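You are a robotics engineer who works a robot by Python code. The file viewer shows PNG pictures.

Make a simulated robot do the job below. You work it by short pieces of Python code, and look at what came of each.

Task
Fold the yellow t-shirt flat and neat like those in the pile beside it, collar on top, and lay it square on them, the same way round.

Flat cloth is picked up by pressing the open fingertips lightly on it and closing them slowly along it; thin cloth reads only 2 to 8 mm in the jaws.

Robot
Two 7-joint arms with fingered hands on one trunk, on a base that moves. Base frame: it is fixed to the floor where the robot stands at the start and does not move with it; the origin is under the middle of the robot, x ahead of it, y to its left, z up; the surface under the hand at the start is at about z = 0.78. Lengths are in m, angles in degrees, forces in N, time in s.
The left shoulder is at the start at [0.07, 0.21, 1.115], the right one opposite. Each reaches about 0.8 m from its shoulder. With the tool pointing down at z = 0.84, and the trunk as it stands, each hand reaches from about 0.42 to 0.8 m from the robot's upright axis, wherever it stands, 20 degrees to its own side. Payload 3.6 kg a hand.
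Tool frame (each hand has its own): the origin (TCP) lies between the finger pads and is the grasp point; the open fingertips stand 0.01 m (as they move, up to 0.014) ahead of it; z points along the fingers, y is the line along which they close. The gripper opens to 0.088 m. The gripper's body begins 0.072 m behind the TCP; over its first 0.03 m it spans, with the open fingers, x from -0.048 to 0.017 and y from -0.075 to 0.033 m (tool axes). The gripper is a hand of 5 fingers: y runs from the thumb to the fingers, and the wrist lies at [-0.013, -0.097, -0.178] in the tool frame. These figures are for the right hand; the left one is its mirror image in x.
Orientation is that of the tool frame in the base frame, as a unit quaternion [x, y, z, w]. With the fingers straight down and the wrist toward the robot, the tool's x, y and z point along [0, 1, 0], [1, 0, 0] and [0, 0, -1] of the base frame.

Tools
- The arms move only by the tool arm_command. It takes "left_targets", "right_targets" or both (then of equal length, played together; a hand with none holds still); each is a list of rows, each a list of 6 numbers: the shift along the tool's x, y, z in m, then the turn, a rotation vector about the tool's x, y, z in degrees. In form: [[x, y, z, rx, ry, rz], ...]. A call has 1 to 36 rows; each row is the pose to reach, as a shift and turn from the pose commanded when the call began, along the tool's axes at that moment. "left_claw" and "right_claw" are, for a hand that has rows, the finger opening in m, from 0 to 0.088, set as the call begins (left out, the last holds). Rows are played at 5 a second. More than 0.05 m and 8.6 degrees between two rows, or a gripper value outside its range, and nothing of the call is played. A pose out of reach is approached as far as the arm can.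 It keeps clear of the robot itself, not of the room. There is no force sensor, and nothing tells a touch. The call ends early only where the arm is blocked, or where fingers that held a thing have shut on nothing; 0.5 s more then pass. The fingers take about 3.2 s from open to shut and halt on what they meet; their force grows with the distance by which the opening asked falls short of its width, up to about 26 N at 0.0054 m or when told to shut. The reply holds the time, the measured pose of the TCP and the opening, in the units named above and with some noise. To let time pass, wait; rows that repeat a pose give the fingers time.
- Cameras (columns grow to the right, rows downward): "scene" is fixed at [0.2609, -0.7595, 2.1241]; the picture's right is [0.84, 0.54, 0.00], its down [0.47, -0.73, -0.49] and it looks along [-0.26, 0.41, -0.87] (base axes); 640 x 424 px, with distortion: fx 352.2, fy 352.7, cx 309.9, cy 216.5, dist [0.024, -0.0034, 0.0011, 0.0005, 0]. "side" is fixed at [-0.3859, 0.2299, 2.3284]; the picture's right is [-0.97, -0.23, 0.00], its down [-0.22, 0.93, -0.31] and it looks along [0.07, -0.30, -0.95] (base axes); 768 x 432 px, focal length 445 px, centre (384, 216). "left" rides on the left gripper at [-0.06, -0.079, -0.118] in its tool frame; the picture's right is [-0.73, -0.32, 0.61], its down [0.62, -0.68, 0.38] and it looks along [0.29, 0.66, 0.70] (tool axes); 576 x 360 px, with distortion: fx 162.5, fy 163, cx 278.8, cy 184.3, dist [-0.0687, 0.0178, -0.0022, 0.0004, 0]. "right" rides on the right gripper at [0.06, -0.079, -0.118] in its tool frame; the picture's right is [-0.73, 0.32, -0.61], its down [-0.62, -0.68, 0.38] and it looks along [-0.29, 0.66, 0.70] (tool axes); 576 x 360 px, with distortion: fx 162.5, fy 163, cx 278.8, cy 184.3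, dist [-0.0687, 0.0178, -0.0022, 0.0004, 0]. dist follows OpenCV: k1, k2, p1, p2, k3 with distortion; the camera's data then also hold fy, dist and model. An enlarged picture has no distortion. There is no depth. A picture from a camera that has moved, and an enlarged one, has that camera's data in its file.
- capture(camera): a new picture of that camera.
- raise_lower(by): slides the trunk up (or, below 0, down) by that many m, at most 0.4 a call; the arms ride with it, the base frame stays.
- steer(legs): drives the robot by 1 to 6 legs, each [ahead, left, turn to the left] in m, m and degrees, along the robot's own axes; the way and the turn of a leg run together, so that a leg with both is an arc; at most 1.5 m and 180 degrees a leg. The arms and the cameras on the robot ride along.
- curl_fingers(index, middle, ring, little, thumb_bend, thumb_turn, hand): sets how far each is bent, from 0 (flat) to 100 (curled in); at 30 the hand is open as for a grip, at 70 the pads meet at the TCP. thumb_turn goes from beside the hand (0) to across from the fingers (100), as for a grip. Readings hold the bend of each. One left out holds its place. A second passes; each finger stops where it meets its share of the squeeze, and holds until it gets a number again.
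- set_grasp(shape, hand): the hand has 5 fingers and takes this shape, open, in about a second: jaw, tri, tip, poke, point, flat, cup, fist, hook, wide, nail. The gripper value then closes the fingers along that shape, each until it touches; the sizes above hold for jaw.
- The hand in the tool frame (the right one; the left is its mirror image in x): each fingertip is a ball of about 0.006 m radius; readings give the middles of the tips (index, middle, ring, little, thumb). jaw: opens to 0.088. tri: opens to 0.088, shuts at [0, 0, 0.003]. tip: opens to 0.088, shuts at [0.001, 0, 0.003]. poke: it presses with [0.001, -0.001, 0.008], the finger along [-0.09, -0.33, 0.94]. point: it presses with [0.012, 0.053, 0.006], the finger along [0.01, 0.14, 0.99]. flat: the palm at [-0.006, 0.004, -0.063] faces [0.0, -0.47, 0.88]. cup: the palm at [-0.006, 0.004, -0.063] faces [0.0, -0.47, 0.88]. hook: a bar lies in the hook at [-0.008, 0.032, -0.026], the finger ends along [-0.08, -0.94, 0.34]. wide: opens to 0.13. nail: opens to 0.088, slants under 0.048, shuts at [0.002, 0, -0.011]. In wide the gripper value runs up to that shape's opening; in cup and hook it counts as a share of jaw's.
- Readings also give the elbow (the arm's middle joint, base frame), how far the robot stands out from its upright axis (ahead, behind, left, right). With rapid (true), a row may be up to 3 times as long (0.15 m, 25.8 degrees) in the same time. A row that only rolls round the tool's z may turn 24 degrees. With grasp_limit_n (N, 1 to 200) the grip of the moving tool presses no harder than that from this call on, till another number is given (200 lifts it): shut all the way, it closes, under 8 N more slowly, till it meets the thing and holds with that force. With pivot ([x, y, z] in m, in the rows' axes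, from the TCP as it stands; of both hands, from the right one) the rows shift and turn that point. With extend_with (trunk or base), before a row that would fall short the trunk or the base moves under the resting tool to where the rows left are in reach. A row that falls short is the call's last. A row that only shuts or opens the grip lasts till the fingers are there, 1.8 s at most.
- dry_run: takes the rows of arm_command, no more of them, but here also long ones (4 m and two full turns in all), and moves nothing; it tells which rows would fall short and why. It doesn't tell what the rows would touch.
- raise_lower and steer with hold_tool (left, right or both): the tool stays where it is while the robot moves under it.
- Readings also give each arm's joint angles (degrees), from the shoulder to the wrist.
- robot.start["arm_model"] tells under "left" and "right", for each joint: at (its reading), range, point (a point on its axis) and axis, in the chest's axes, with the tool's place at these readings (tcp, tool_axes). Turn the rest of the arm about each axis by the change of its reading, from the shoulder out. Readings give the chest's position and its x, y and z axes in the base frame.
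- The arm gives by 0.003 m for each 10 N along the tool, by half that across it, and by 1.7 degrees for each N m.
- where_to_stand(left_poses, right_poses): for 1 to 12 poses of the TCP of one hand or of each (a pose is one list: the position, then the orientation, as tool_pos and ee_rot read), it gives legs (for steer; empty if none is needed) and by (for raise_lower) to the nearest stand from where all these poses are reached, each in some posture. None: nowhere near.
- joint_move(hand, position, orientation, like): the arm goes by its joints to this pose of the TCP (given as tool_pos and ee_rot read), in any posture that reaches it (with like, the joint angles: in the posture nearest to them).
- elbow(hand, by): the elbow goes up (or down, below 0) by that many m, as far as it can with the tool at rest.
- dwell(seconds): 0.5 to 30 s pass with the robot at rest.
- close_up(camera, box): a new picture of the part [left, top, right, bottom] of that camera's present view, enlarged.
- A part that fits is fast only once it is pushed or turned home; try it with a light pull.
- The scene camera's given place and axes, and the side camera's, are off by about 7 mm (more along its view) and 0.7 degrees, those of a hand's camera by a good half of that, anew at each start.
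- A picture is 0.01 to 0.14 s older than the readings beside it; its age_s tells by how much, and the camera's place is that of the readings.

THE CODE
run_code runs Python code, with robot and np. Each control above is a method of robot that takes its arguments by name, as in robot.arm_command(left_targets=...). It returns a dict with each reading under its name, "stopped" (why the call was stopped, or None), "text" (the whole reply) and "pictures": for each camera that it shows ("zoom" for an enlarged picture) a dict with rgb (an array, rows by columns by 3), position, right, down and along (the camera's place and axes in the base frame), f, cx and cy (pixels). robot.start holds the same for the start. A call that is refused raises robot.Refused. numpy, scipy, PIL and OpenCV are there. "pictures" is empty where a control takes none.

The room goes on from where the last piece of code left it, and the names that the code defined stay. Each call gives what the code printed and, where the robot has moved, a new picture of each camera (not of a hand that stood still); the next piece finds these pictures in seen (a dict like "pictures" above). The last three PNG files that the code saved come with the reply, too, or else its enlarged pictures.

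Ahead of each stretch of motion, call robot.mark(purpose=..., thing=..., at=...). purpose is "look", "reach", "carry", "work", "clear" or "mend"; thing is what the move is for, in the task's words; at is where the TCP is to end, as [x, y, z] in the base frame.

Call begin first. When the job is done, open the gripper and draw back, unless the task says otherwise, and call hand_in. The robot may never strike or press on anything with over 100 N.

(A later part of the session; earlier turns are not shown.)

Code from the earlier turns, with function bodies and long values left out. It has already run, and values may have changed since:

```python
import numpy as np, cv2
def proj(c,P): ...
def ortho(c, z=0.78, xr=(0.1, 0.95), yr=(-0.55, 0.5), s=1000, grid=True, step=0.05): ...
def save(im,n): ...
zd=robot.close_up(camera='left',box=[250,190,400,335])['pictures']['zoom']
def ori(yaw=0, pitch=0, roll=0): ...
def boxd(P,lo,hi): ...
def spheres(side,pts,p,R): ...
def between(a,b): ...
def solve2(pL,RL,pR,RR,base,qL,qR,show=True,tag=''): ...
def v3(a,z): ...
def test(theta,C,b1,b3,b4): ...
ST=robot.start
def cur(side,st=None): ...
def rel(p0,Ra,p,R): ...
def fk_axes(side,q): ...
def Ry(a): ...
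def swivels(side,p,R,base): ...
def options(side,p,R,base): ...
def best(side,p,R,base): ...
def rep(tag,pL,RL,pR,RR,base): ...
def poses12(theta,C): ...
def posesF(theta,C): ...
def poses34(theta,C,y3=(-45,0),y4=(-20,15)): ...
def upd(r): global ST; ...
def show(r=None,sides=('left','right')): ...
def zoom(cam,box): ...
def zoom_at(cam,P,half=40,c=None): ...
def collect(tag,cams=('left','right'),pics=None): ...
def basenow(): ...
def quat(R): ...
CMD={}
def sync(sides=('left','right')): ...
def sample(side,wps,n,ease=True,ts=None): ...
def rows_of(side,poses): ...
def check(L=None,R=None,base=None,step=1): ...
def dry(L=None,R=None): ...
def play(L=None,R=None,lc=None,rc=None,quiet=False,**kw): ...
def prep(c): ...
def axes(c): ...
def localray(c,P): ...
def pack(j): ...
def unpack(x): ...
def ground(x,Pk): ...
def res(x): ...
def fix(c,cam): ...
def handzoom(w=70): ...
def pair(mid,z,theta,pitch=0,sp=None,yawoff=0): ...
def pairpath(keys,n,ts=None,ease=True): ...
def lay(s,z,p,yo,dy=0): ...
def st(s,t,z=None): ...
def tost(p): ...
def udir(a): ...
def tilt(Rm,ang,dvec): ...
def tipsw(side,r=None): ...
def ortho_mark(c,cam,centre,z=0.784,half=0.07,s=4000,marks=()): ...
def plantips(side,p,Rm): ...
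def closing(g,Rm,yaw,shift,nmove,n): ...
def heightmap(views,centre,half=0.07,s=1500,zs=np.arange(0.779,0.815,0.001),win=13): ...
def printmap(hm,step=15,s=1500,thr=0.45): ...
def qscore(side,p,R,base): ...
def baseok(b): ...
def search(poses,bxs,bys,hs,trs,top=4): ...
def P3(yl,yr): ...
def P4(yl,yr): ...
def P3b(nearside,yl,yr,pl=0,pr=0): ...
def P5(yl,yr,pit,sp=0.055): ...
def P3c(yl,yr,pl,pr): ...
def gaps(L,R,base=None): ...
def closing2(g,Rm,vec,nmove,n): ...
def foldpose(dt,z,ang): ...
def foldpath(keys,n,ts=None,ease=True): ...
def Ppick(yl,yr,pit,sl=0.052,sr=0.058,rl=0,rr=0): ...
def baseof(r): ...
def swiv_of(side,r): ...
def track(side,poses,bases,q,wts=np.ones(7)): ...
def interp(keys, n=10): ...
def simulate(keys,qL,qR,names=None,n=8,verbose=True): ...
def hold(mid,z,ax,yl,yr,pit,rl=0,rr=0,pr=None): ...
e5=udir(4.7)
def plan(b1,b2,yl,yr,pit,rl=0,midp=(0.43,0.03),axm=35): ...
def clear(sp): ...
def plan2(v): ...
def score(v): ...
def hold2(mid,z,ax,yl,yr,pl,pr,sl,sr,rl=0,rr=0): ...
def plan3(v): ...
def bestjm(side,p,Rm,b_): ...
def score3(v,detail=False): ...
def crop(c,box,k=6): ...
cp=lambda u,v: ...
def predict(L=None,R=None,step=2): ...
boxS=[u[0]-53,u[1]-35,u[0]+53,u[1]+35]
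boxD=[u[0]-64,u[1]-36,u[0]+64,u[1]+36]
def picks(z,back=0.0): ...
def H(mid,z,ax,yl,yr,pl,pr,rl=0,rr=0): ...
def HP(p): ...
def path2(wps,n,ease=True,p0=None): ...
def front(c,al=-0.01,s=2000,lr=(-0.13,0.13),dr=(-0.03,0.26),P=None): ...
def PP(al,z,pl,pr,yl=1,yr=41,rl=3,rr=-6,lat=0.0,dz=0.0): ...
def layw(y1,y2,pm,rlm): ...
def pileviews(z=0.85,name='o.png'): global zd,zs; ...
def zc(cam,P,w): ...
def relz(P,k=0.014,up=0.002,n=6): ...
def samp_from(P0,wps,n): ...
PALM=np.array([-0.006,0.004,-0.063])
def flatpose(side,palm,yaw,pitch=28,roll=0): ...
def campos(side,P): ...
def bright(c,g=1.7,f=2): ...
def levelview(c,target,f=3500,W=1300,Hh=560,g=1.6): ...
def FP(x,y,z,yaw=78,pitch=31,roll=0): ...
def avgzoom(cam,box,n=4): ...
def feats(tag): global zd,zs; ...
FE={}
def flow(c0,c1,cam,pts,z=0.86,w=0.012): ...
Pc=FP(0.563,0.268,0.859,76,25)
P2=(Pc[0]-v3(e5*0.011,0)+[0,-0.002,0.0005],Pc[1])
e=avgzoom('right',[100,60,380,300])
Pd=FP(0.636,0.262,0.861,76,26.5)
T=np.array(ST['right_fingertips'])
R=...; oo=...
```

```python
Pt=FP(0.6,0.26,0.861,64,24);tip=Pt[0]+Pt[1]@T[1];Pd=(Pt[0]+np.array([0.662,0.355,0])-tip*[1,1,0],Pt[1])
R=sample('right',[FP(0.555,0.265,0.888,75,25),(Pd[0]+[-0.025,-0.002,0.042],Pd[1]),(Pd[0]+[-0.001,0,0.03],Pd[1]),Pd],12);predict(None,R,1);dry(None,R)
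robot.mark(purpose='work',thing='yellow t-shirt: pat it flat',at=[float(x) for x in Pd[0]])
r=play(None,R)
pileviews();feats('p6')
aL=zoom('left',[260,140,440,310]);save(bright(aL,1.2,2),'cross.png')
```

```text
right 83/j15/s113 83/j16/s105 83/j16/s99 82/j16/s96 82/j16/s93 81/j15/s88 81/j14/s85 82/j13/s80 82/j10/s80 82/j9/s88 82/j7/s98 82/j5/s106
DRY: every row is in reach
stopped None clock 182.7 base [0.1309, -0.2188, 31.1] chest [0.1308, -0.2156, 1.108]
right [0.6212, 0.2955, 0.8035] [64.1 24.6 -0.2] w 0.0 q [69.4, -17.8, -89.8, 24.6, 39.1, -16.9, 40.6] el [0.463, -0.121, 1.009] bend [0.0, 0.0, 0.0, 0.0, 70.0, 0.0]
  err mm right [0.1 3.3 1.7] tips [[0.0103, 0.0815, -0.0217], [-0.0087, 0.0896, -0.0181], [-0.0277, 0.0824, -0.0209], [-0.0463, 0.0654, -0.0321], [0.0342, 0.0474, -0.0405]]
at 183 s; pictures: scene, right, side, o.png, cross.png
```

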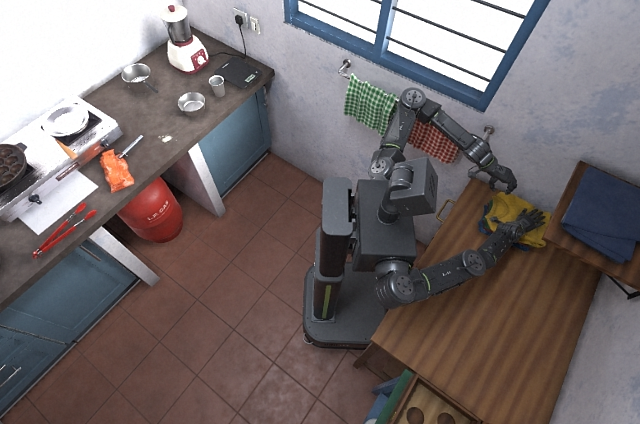

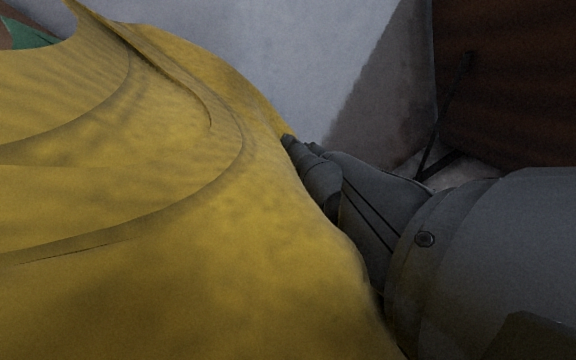

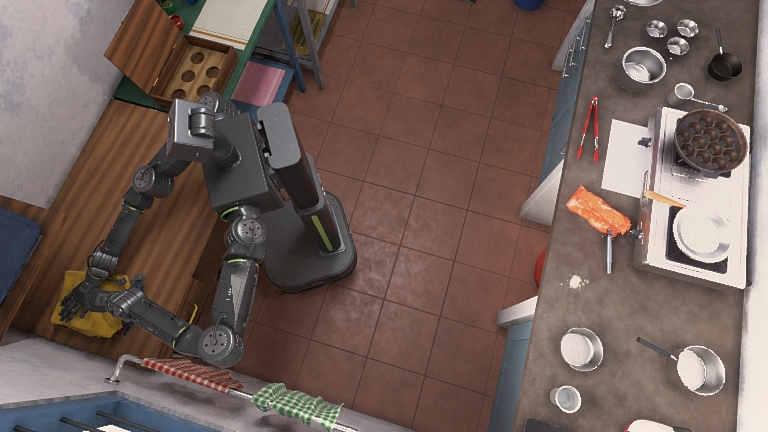

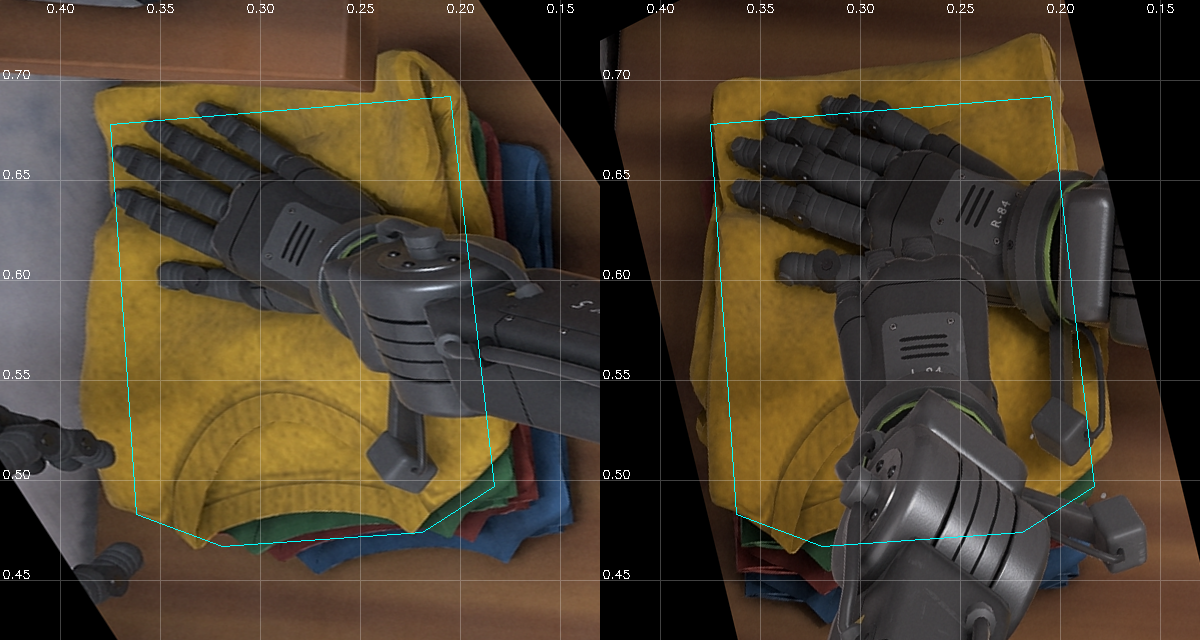

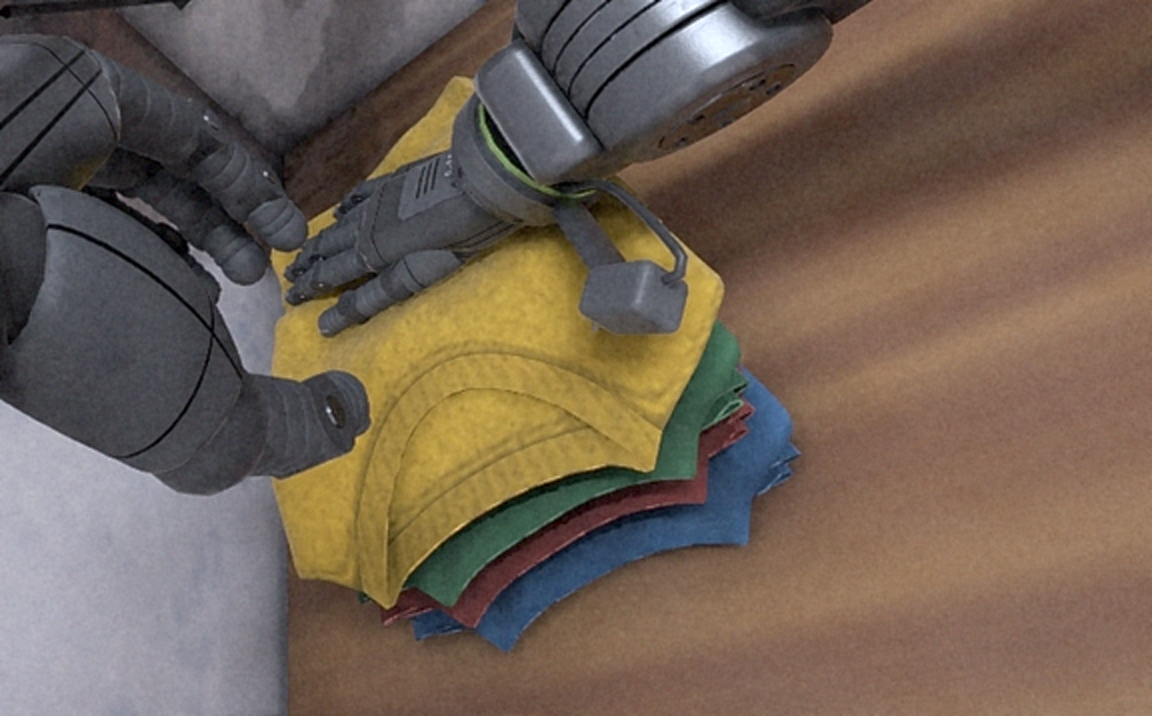

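```python
Pt=FP(0.6,0.26,0.863,72,22);tip=Pt[0]+Pt[1]@T[1];Pe=(Pt[0]+np.array([0.648,0.236,0])-tip*[1,1,0],Pt[1])
print(np.round(Pe[0]+T@Pe[1].T,3).tolist(),np.round(campos('right',Pe),3))
R=sample('right',[(Pd[0]+[0,-0.002,0.03],Pd[1]),((Pd[0]+Pe[0])/2+[0,0,0.04],ori(68,23)),(Pe[0]+[0,0.002,0.028],Pe[1]),Pe],14)
Pf=(Pe[0]-v3(e5*0.014,0),Pe[1])
R2=samp_from(Pe,[Pf],6)
predict(None,R+R2,2)
robot.mark(purpose='work',thing='yellow t-shirt: pat it flat and square',at=[float(x) for x in Pf[0]])
r=play(None,R+R2)
pileviews();feats('p7')
print(flow(FE['p6'][0],FE['p7'][0],'scene',[(0.474,0.332),(0.483,0.228),(0.685,0.372),(0.705,0.228),(0.465,0.28)]))
print(flow(FE['p6'][1],FE['p7'][1],'side',[(0.474,0.335),(0.695,0.365),(0.71,0.215),(0.55,0.382),(0.495,0.372),(0.45,0.33)]))
e=avgzoom('right',[100,40,380,280]);save(bright(e,1.3,2),'edge.png')
```

```text
[[0.628, 0.232, 0.852], [0.648, 0.236, 0.851], [0.663, 0.223, 0.853], [0.675, 0.198, 0.857], [0.592, 0.204, 0.858]] [0.522 0.073 0.883]
right 80/j10/s87 80/j14/s75 80/j24/s67 80/j32/s63 81/j39/s69 82/j41/s80 81/j41/s102 80/j41/s103 80/j41/s104 79/j41/s106
stopped None clock 188.0 base [0.1309, -0.2188, 31.1] chest [0.1317, -0.2161, 1.1088]
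right [0.6023, 0.1669, 0.8053] [71.7 22.5 -0.1] w 0.0 q [65.3, 17.7, -86.9, 81.7, 25.3, -32.3, 50.1] el [0.567, -0.276, 0.985] bend [0.0, 0.0, 0.0, 1.0, 70.0, 0.0]
  err mm right [0.5 1.6 2.2] tips [[0.0086, 0.0806, -0.0199], [-0.009, 0.0903, -0.0169], [-0.0269, 0.0822, -0.0201], [-0.0461, 0.0629, -0.0311], [0.034, 0.0471, -0.0385]]
[((0.474, 0.332), -0.5, -1.0, 0.95), ((0.483, 0.228), 0.5, -1.0, 0.94), ((0.685, 0.372), 1.0, 9.5, 0.9), ((0.705, 0.228), -6.5, 0.0, 0.86), ((0.465, 0.28), 0.0, 0.0, 0.99)]
[((0.474, 0.335), 0.0, -1.5, 0.95), ((0.695, 0.365), 8.5, -2.5, 0.97), ((0.71, 0.215), -8.5, -2.5, 0.85), ((0.55, 0.382), -1.0, 0.0, 0.98), ((0.495, 0.372), -0.5, 0.0, 1.0), ((0.45, 0.33), 0.0, -1.0, 0.91)]
at 189 s; pictures: scene, right, side, o.png, edge.png
```

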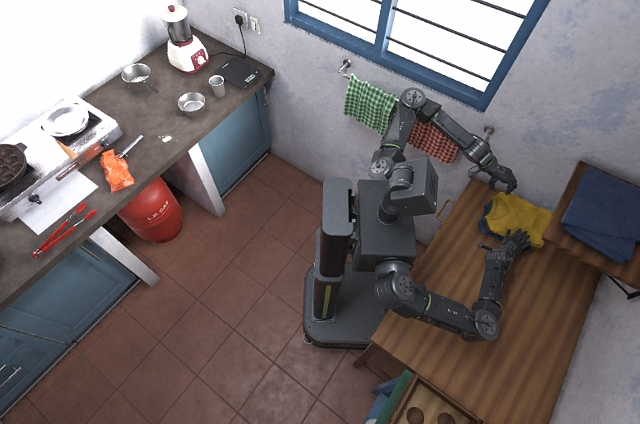

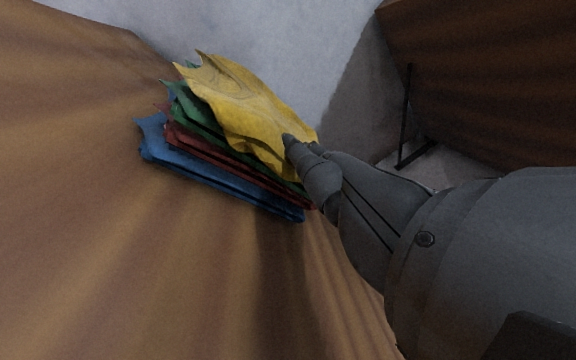

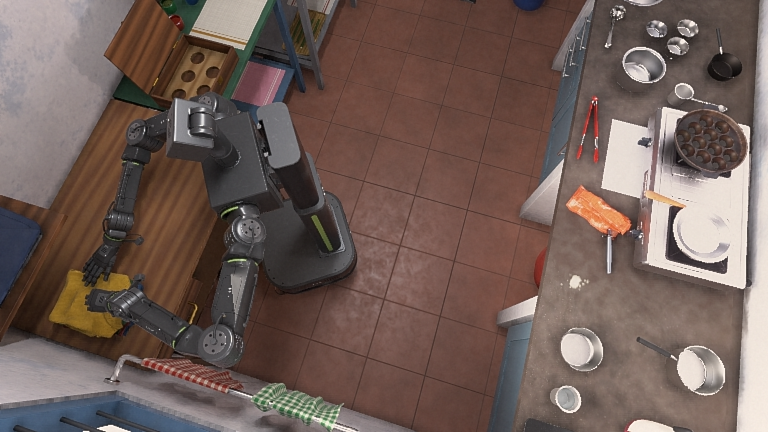

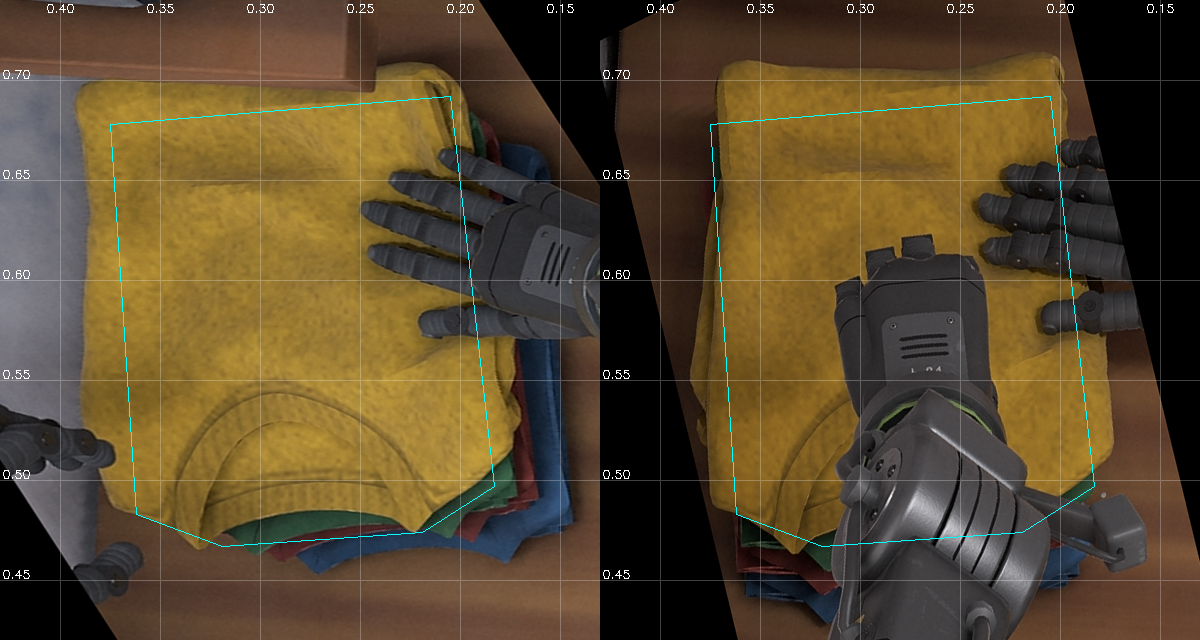

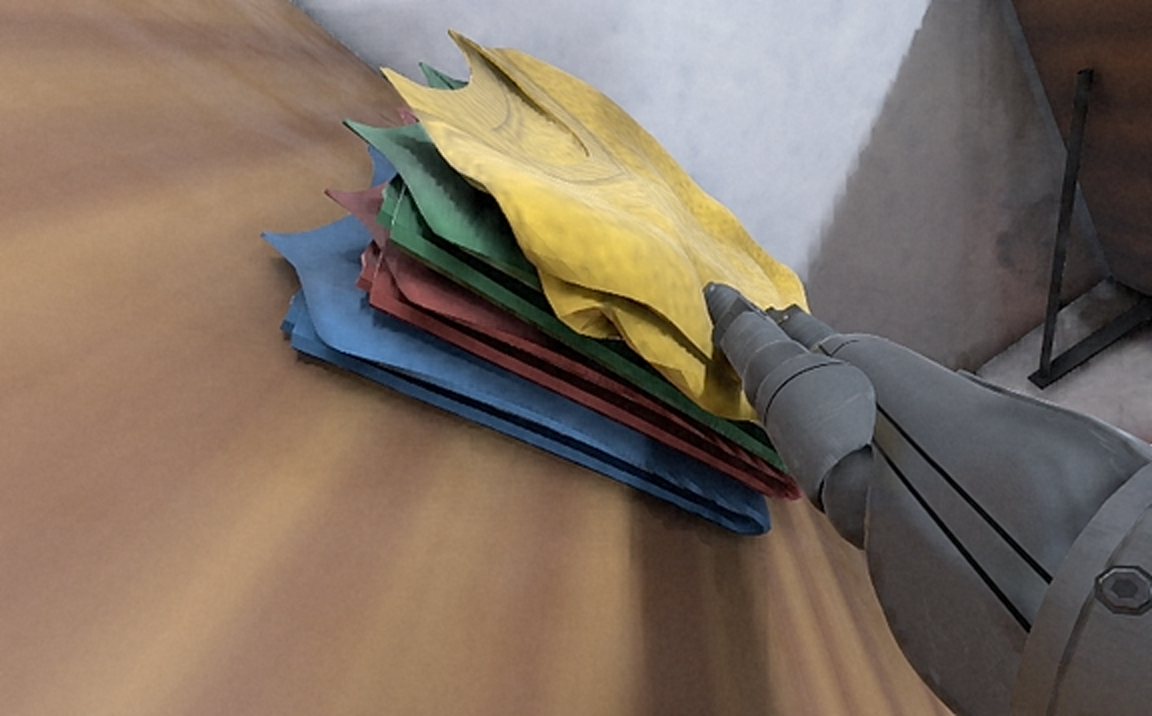

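```python
Pg=FP(0.545,-0.03,0.93,68,26)
R=sample('right',[(Pf[0]+[0,-0.003,0.032],Pf[1]),(Pf[0]+[-0.015,-0.06,0.06],ori(70,24)),Pg],13)
for tgt,o_ in [((0.42,0.10,1.02),(-8,14)),((0.42,0.13,1.03),(-10,10)),((0.40,0.16,1.03),(-5,10))]:
    L=sample('left',[(np.array(tgt),ori(*o_))],13)
    oo=predict(L,R,2);dry(L,R);o=oo['left'][-1];print(None if o is None else (np.round(o['q']),np.round(o['E'],3)))
```

```text
left 101/j19/r67 100/j17/r69 100/j13/r74 100/j9/r80 101/j5/r87 102/j3/r93
right 80/j42/s82 79/j43/s77 78/j38/s102 78/j31/l84 78/j23/l65 79/j16/l57
gap [181, 168, 172, 175, 178, 181]
DRY: every row is in reach
(array([ 133.,   66., -122.,  142.,   70.,  -42.,   49.]), array([0.042, 0.291, 1.198]))
left 101/j18/r69 100/j19/r72 100/j16/r78 100/j13/r84 100/j11/r91 101/j10/r98
right 80/j42/s82 79/j43/s77 78/j38/s102 78/j31/l84 78/j23/l65 79/j16/l57
gap [184, 175, 182, 188, 195, 201]
DRY: every row is in reach
(array([ 138.,   67., -125.,  135.,   87.,  -42.,   31.]), array([0.033, 0.288, 1.203]))
left 101/j18/r68 100/j18/r70 98/j16/r72 97/j13/r75 96/j11/r77 96/j9/r80
right 80/j42/s82 79/j43/s77 78/j38/s102 78/j31/l84 78/j23/l65 79/j16/l57
gap [187, 183, 195, 207, 219, 230]
DRY: every row is in reach
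(array([ 139.,   74., -125.,  136.,   86.,  -47.,   30.]), array([0.002, 0.288, 1.178]))
at 189 s; pictures: scene, side
```

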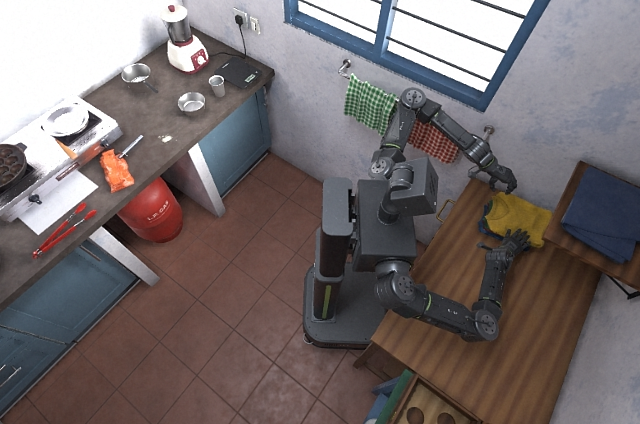

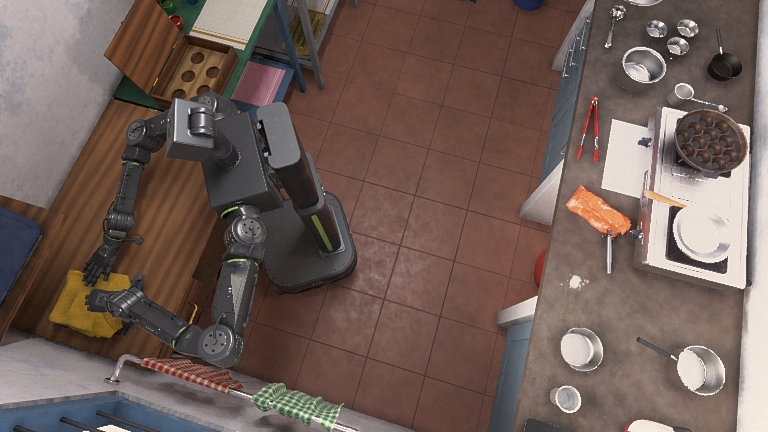

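```python
Pg=FP(0.55,-0.015,0.925,68,26)
R=sample('right',[(Pf[0]+[0,-0.003,0.032],Pf[1]),(Pf[0]+[-0.015,-0.06,0.058],ori(70,24)),Pg],13)
L=sample('left',[(np.array([0.42,0.125,1.025]),ori(-9,11))],13)
robot.mark(purpose='clear',thing='yellow t-shirt on the pile',at=[float(x) for x in Pg[0]])
r=play(L,R,lc=0.088)
pileviews(0.857);feats('p8')
save(np.hstack([zs['rgb'],zd['rgb'][:422]]),'z1.png')
c=robot.capture(camera='right')['pictures']['right'];u=proj(fix(c,'right'),np.array([0.585,0.25,0.845]))
eR=avgzoom('right',[u[0]-70,u[1]-44,u[0]+70,u[1]+44]);save(levelview(eR,[0.585,0.25,0.835],f=1500,W=1300,Hh=620,g=1.25),'lv.png')
```

```text
stopped None clock 192.1 base [0.1309, -0.2188, 31.1] chest [0.1316, -0.2166, 1.1087]
left [0.4191, 0.1265, 1.0243] [-9.  11.2 -0.2] w 0.0848 q [130.8, 69.1, -118.0, 136.9, 81.9, -44.6, 34.9] el [0.031, 0.292, 1.186] bend [31.0, 30.0, 29.0, 30.0, 32.0, 98.0]
right [0.5524, 0.0109, 0.8673] [68.2 25.8  0. ] w 0.0 q [60.1, 46.5, -82.7, 127.0, 12.5, -48.8, 62.7] el [0.577, -0.431, 0.996] bend [0.0, 0.0, 0.0, 1.0, 70.0, 0.0]
  err mm left [-0.9  1.5 -0.7] tips [[-0.0048, 0.0483, 0.0016], [0.0086, 0.0507, 0.0028], [0.0229, 0.0513, 0.0], [0.0365, 0.0481, -0.0155], [0.0001, -0.0513, 0.0014]]
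  err mm right [-1.   1.4  0.7] tips [[0.0099, 0.0809, -0.0187], [-0.009, 0.0871, -0.0142], [-0.0282, 0.0827, -0.0199], [-0.0461, 0.0629, -0.0311], [0.0334, 0.0467, -0.0393]]
at 192 s; pictures: scene, right, left, side, o.png, z1.png, lv.png
```

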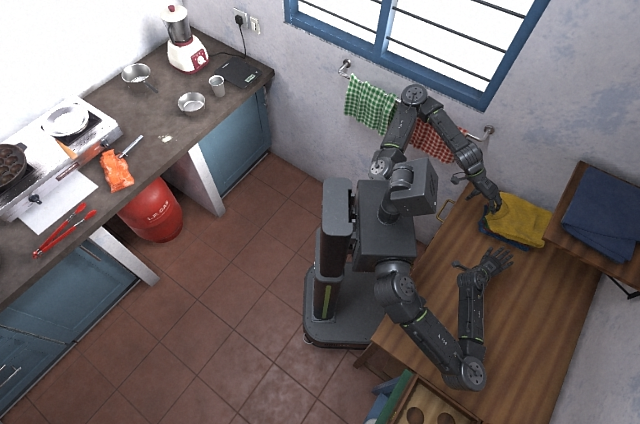

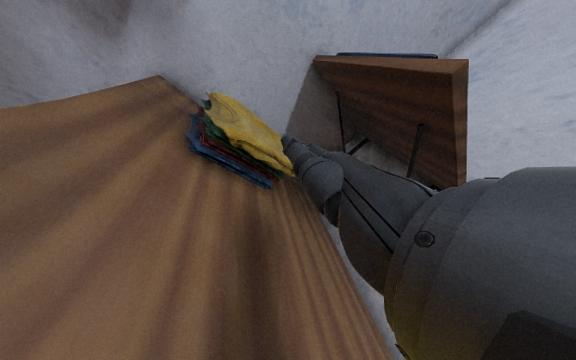

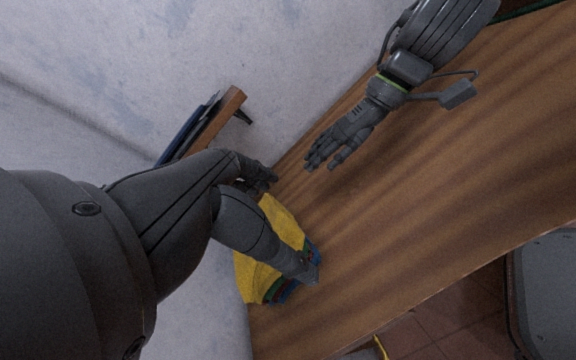

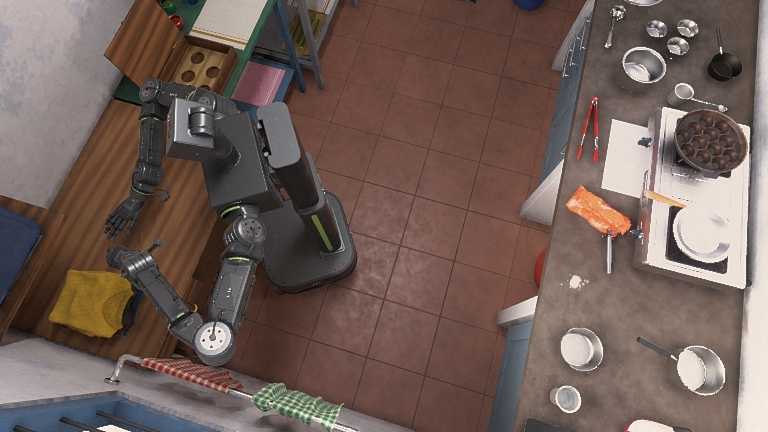

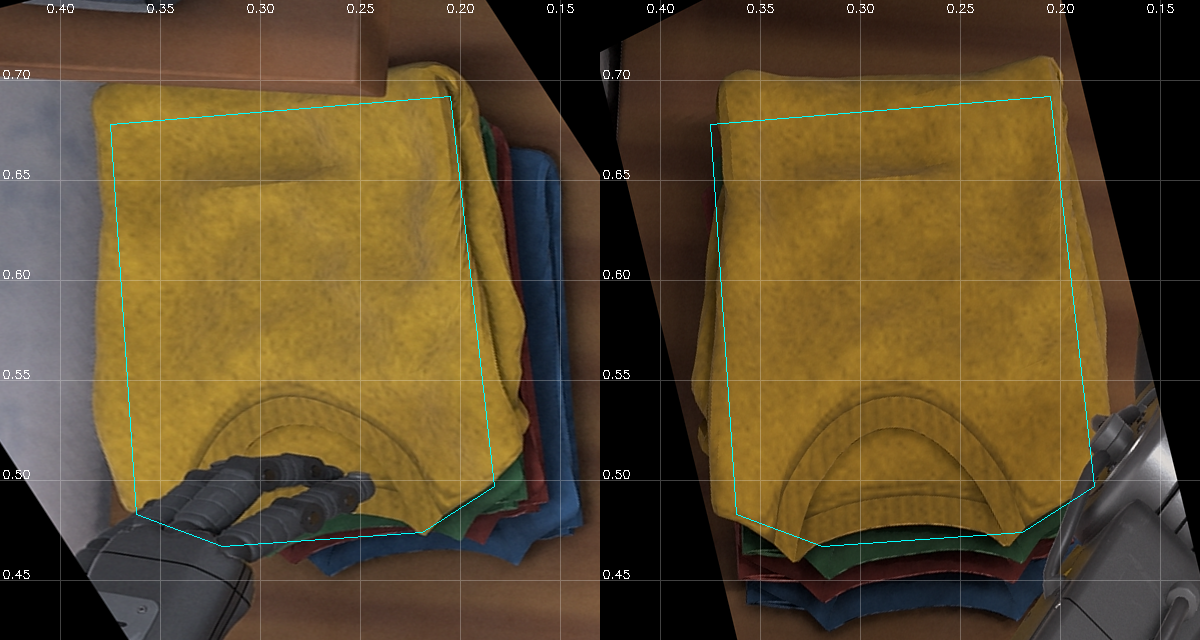

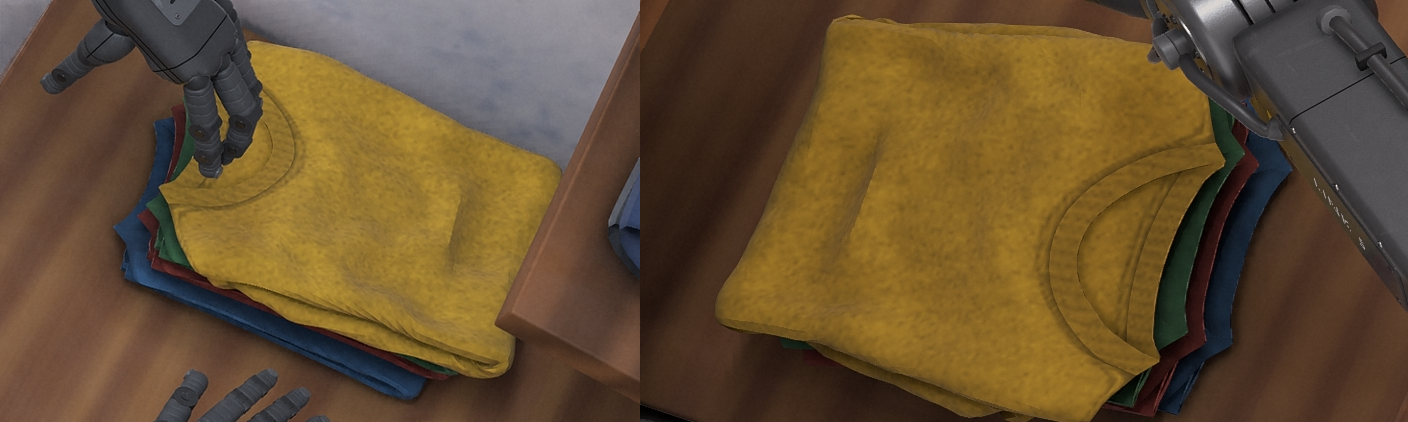

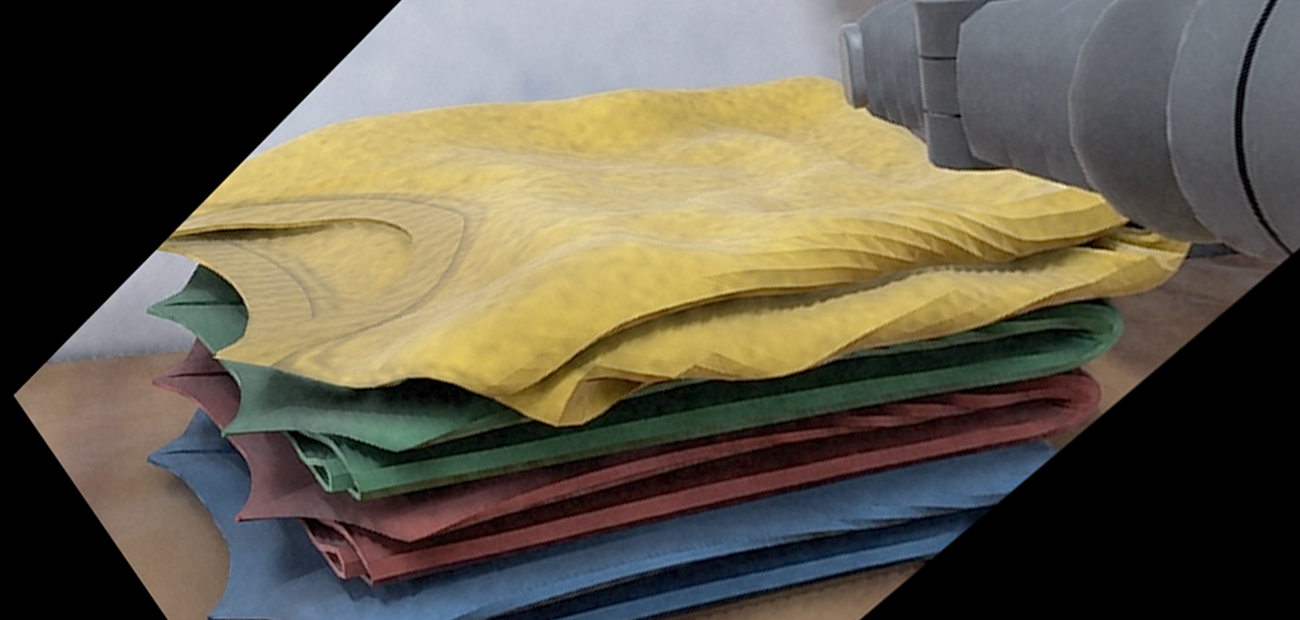

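```python
S_=fix(avgzoom('scene',boxS,3),'scene');D_=fix(avgzoom('side',boxD,3),'side')
hm=heightmap([S_,D_],(0.59,0.28),0.125,zs=np.arange(0.825,0.90,0.001),win=21);printmap(hm,step=18,thr=0.45)
im=ortho(D_,0.853,(0.42,0.74),(0.13,0.43),2000,False).astype(float)
m=((im[...,0]>2.6*im[...,2])&(im[...,1]>0.6*im[...,0])&(im[...,0]>60)&(im[...,1]<0.95*im[...,0])).astype(np.uint8)
m=cv2.morphologyEx(m,cv2.MORPH_OPEN,np.ones((5,5)));m=cv2.morphologyEx(m,cv2.MORPH_CLOSE,np.ones((9,9)))
cn=max(cv2.findContours(m,cv2.RETR_EXTERNAL,cv2.CHAIN_APPROX_NONE)[0],key=cv2.contourArea);rc=cv2.minAreaRect(cn);M=cv2.moments(cn)
print('rect centre',0.74-rc[0][1]/2000,0.43-rc[0][0]/2000,'size',np.array(rc[1])/2000,'angle',rc[2],'fill',cv2.contourArea(cn)/(rc[1][0]*rc[1][1]),'centroid',0.74-M['m01']/M['m00']/2000,0.43-M['m10']/M['m00']/2000)
v=im.astype(np.uint8).copy();cv2.drawContours(v,[cn],-1,(255,0,255),1);save(v,'o.png')
s0=robot.start['pictures'];sc=robot.capture(camera='scene')['pictures']['scene'];sd=robot.capture(camera='side')['pictures']['side']
save(np.hstack([s0['scene']['rgb'],sc['rgb']]),'cmp1.png');save(np.hstack([s0['side']['rgb'],sd['rgb']]),'cmp2.png')
```

```text
405   393   381   369   357   345   333   321   309   297   285   273   261   249   237   225   213   201   189   177   165
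  715     .     .     .     .     .     .     .     .     .     .     .     .     .    56    60     .     .     .     .     .     .
  703     .     .     .     .     .     .     .     .     .     .     .     .     .     .     .    75     .     .     .     .     .
  691     .     .     .     .     .     .     .     .     .     .     .     .     .     .     .     .     .     .     .     .     .
  679     .     .     .     .    96    91    90    86    82    80    81    85    87    90     .     .     .     .     .     .     .
  667     .     .     .     .    96    91    82    81    80    79    78    79    86    87    87    86    88    69     .     .     .
  655     .     .     .     .    91     .    83    82    82    82    84    84    82    85    85    83    87     .     .     .     .
  643     .     .     .     .    91     .    85    85    86    85    85    85    85    84    82    82    88     .     .     .     .
  631     .     .     .     .    91     .    85    85    83    82    82    84    84    83    82    82    88     .     .     .     .
  619     .     .     .     .     .     .    83    82    81    81    81    81    82    83    82    82    88     .     .     .     .
  607     .     .     .     .    93     .    81    80    81    81    81    80    81    85     .     .     .     .     .     .     .
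  595     .     .     .     .    92     .    81    81    81    81    80    81    81    87    87    88    89    91    90    88     .
  583     .     .     .     .    91     .    82    82    82    82    81    81    81    83    88    89    89    89    66     .     .
  571     .     .     .     .    91    85    84    84    84    85    85    83    82    84     .    89    88    87    67     .     .
  559     .     .     .     .    91    86    85    85    84    85    84    84    84    85    87    89    89    89     .     .     .
  547     .     .     .     .    91    87    85    84    78    78    78    79    79     .     .     .    88    89     .     .     .
  535     .     .     .     .    89    87    84    78    78    77    77    51    51    75    73     .     .     .     .     .     .
  523     .     .     .     .    86     .    77    77     .     .     .     .    50    49    70    70     .    56     .     .     .
  511     .     .     .    77    83     .     .     .     .     .     .     .     .     .    69    69    69    61     .     .     .
  499     .     .     .    71     .     .     .     .     .     .     .     .     .     .    68    68    67    72     .     .     .
  487     .     .     .     .     .     .     .     .     .     .     .     .     .     .    64    66    76     .     .     .     .
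  475     .     .     .     .     .     .     .     .     .     .     .     .     .     .     .     .     .     .     .     .     .
rect centre 0.5877083435058594 0.28193878173828124 size [0.2451 0.2069] angle 87.09898376464844 fill 0.8389722368152431 centroid 0.5894793359050219 0.2811964408653644
at 192 s; pictures: o.png, cmp1.png, cmp2.png
```

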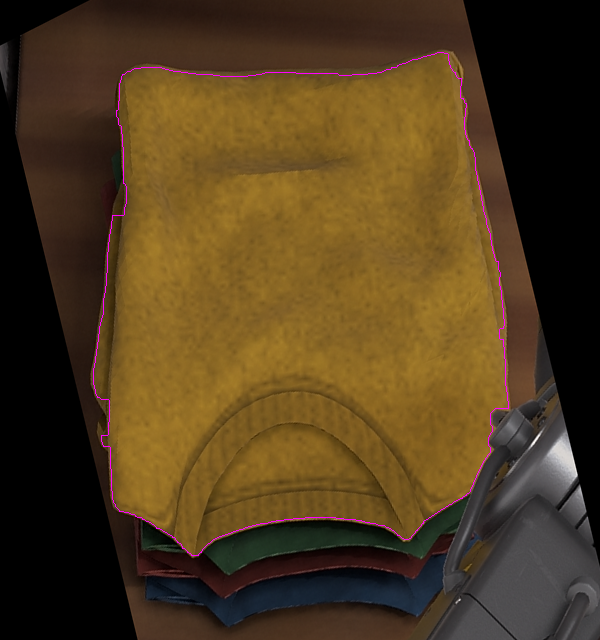

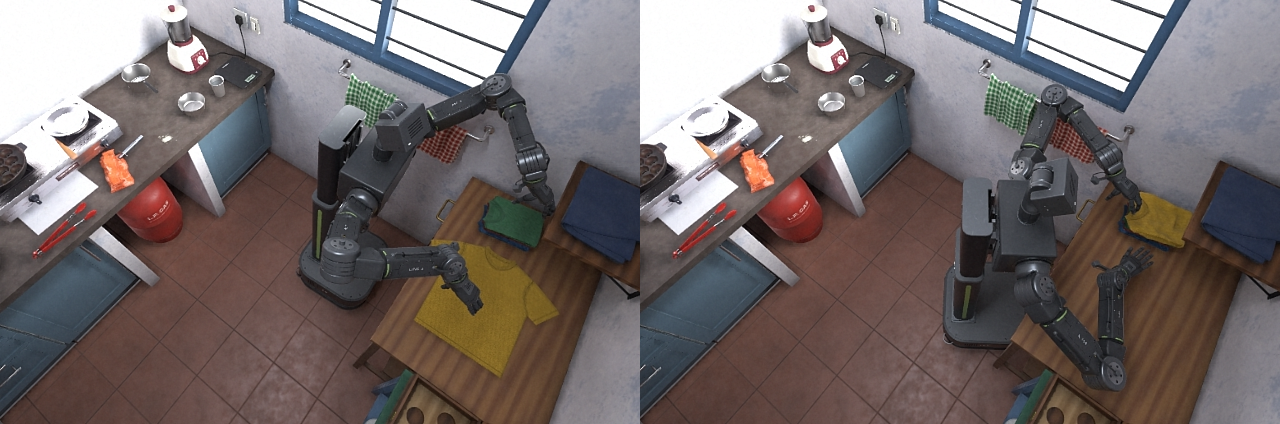

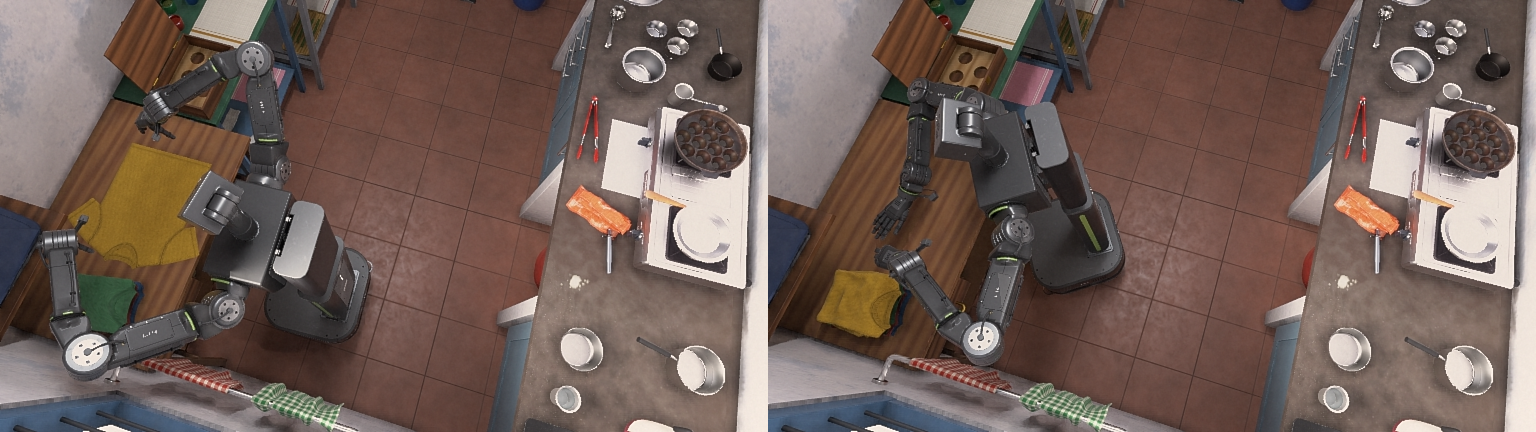

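```python
robot.mark(purpose='clear',thing='yellow t-shirt on the pile',at=[float(x) for x in CMD['right'][0]])
r=upd(robot.set_grasp(shape='jaw',hand='right'));show()
feats('p9')
print(flow(FE['p8'][1],FE['p9'][1],'side',[(0.474,0.335),(0.48,0.228),(0.695,0.36),(0.70,0.215),(0.54,0.29),(0.45,0.33)]))
save(np.hstack([zs['rgb'],zd['rgb'][:422]]),'z1.png')
```

```text
stopped None clock 193.0 base [0.1309, -0.2188, 31.1] chest [0.1316, -0.2167, 1.1087]
left [0.4195, 0.126, 1.0247] [-9.  11.2 -0.2] w 0.0848 q [130.8, 69.0, -117.9, 136.8, 81.9, -44.6, 35.1] el [0.032, 0.292, 1.186] bend [31.0, 30.0, 29.0, 30.0, 32.0, 98.0]
right [0.5523, 0.0109, 0.8674] [68.2 25.8  0. ] w 0.0821 q [60.1, 46.5, -82.7, 127.0, 12.6, -48.8, 62.7] el [0.577, -0.431, 0.996] bend [27.0, 29.0, 27.0, 25.0, 32.0, 89.0]
[((0.474, 0.335), 0.0, 0.0, 1.0), ((0.48, 0.228), 0.0, 0.0, 1.0), ((0.695, 0.36), 0.0, 0.0, 1.0), ((0.7, 0.215), 0.0, 0.0, 1.0), ((0.54, 0.29), 0.0, 0.0, 0.99), ((0.45, 0.33), 0.0, 0.0, 1.0)]
at 193 s; pictures: scene, right, side, z1.png
```

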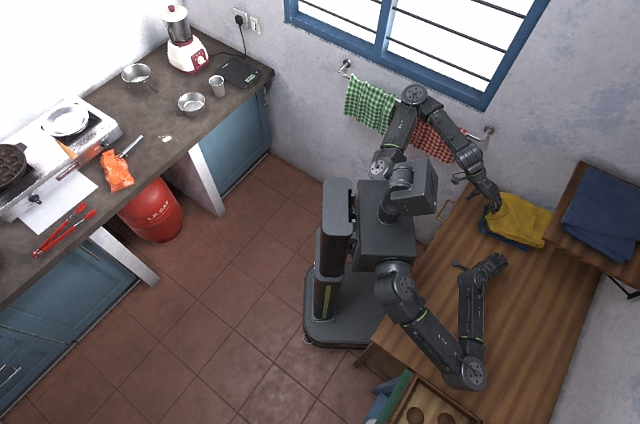

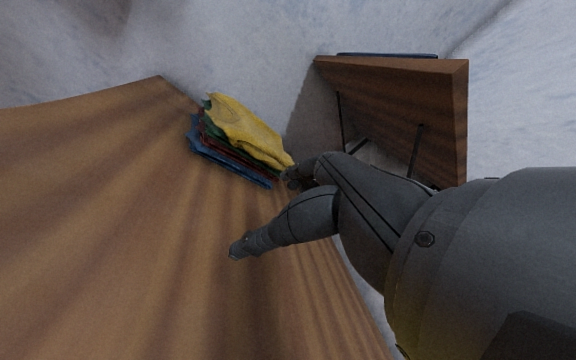

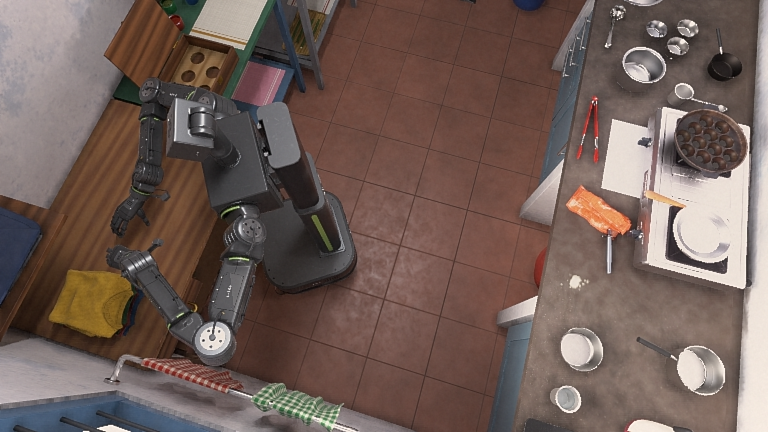

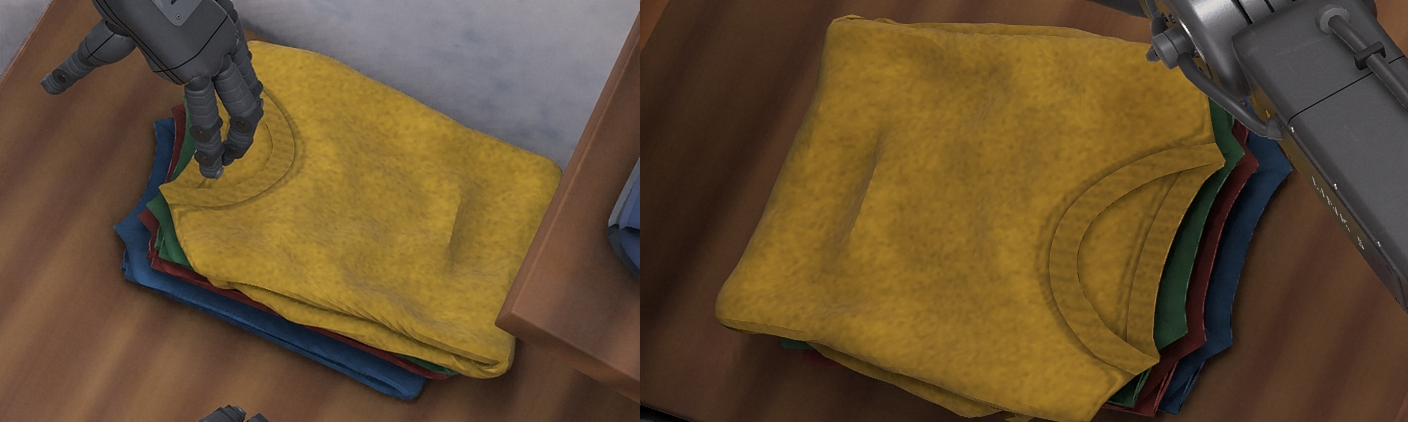

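Request:
hand_in()

```text
Handed in.
```

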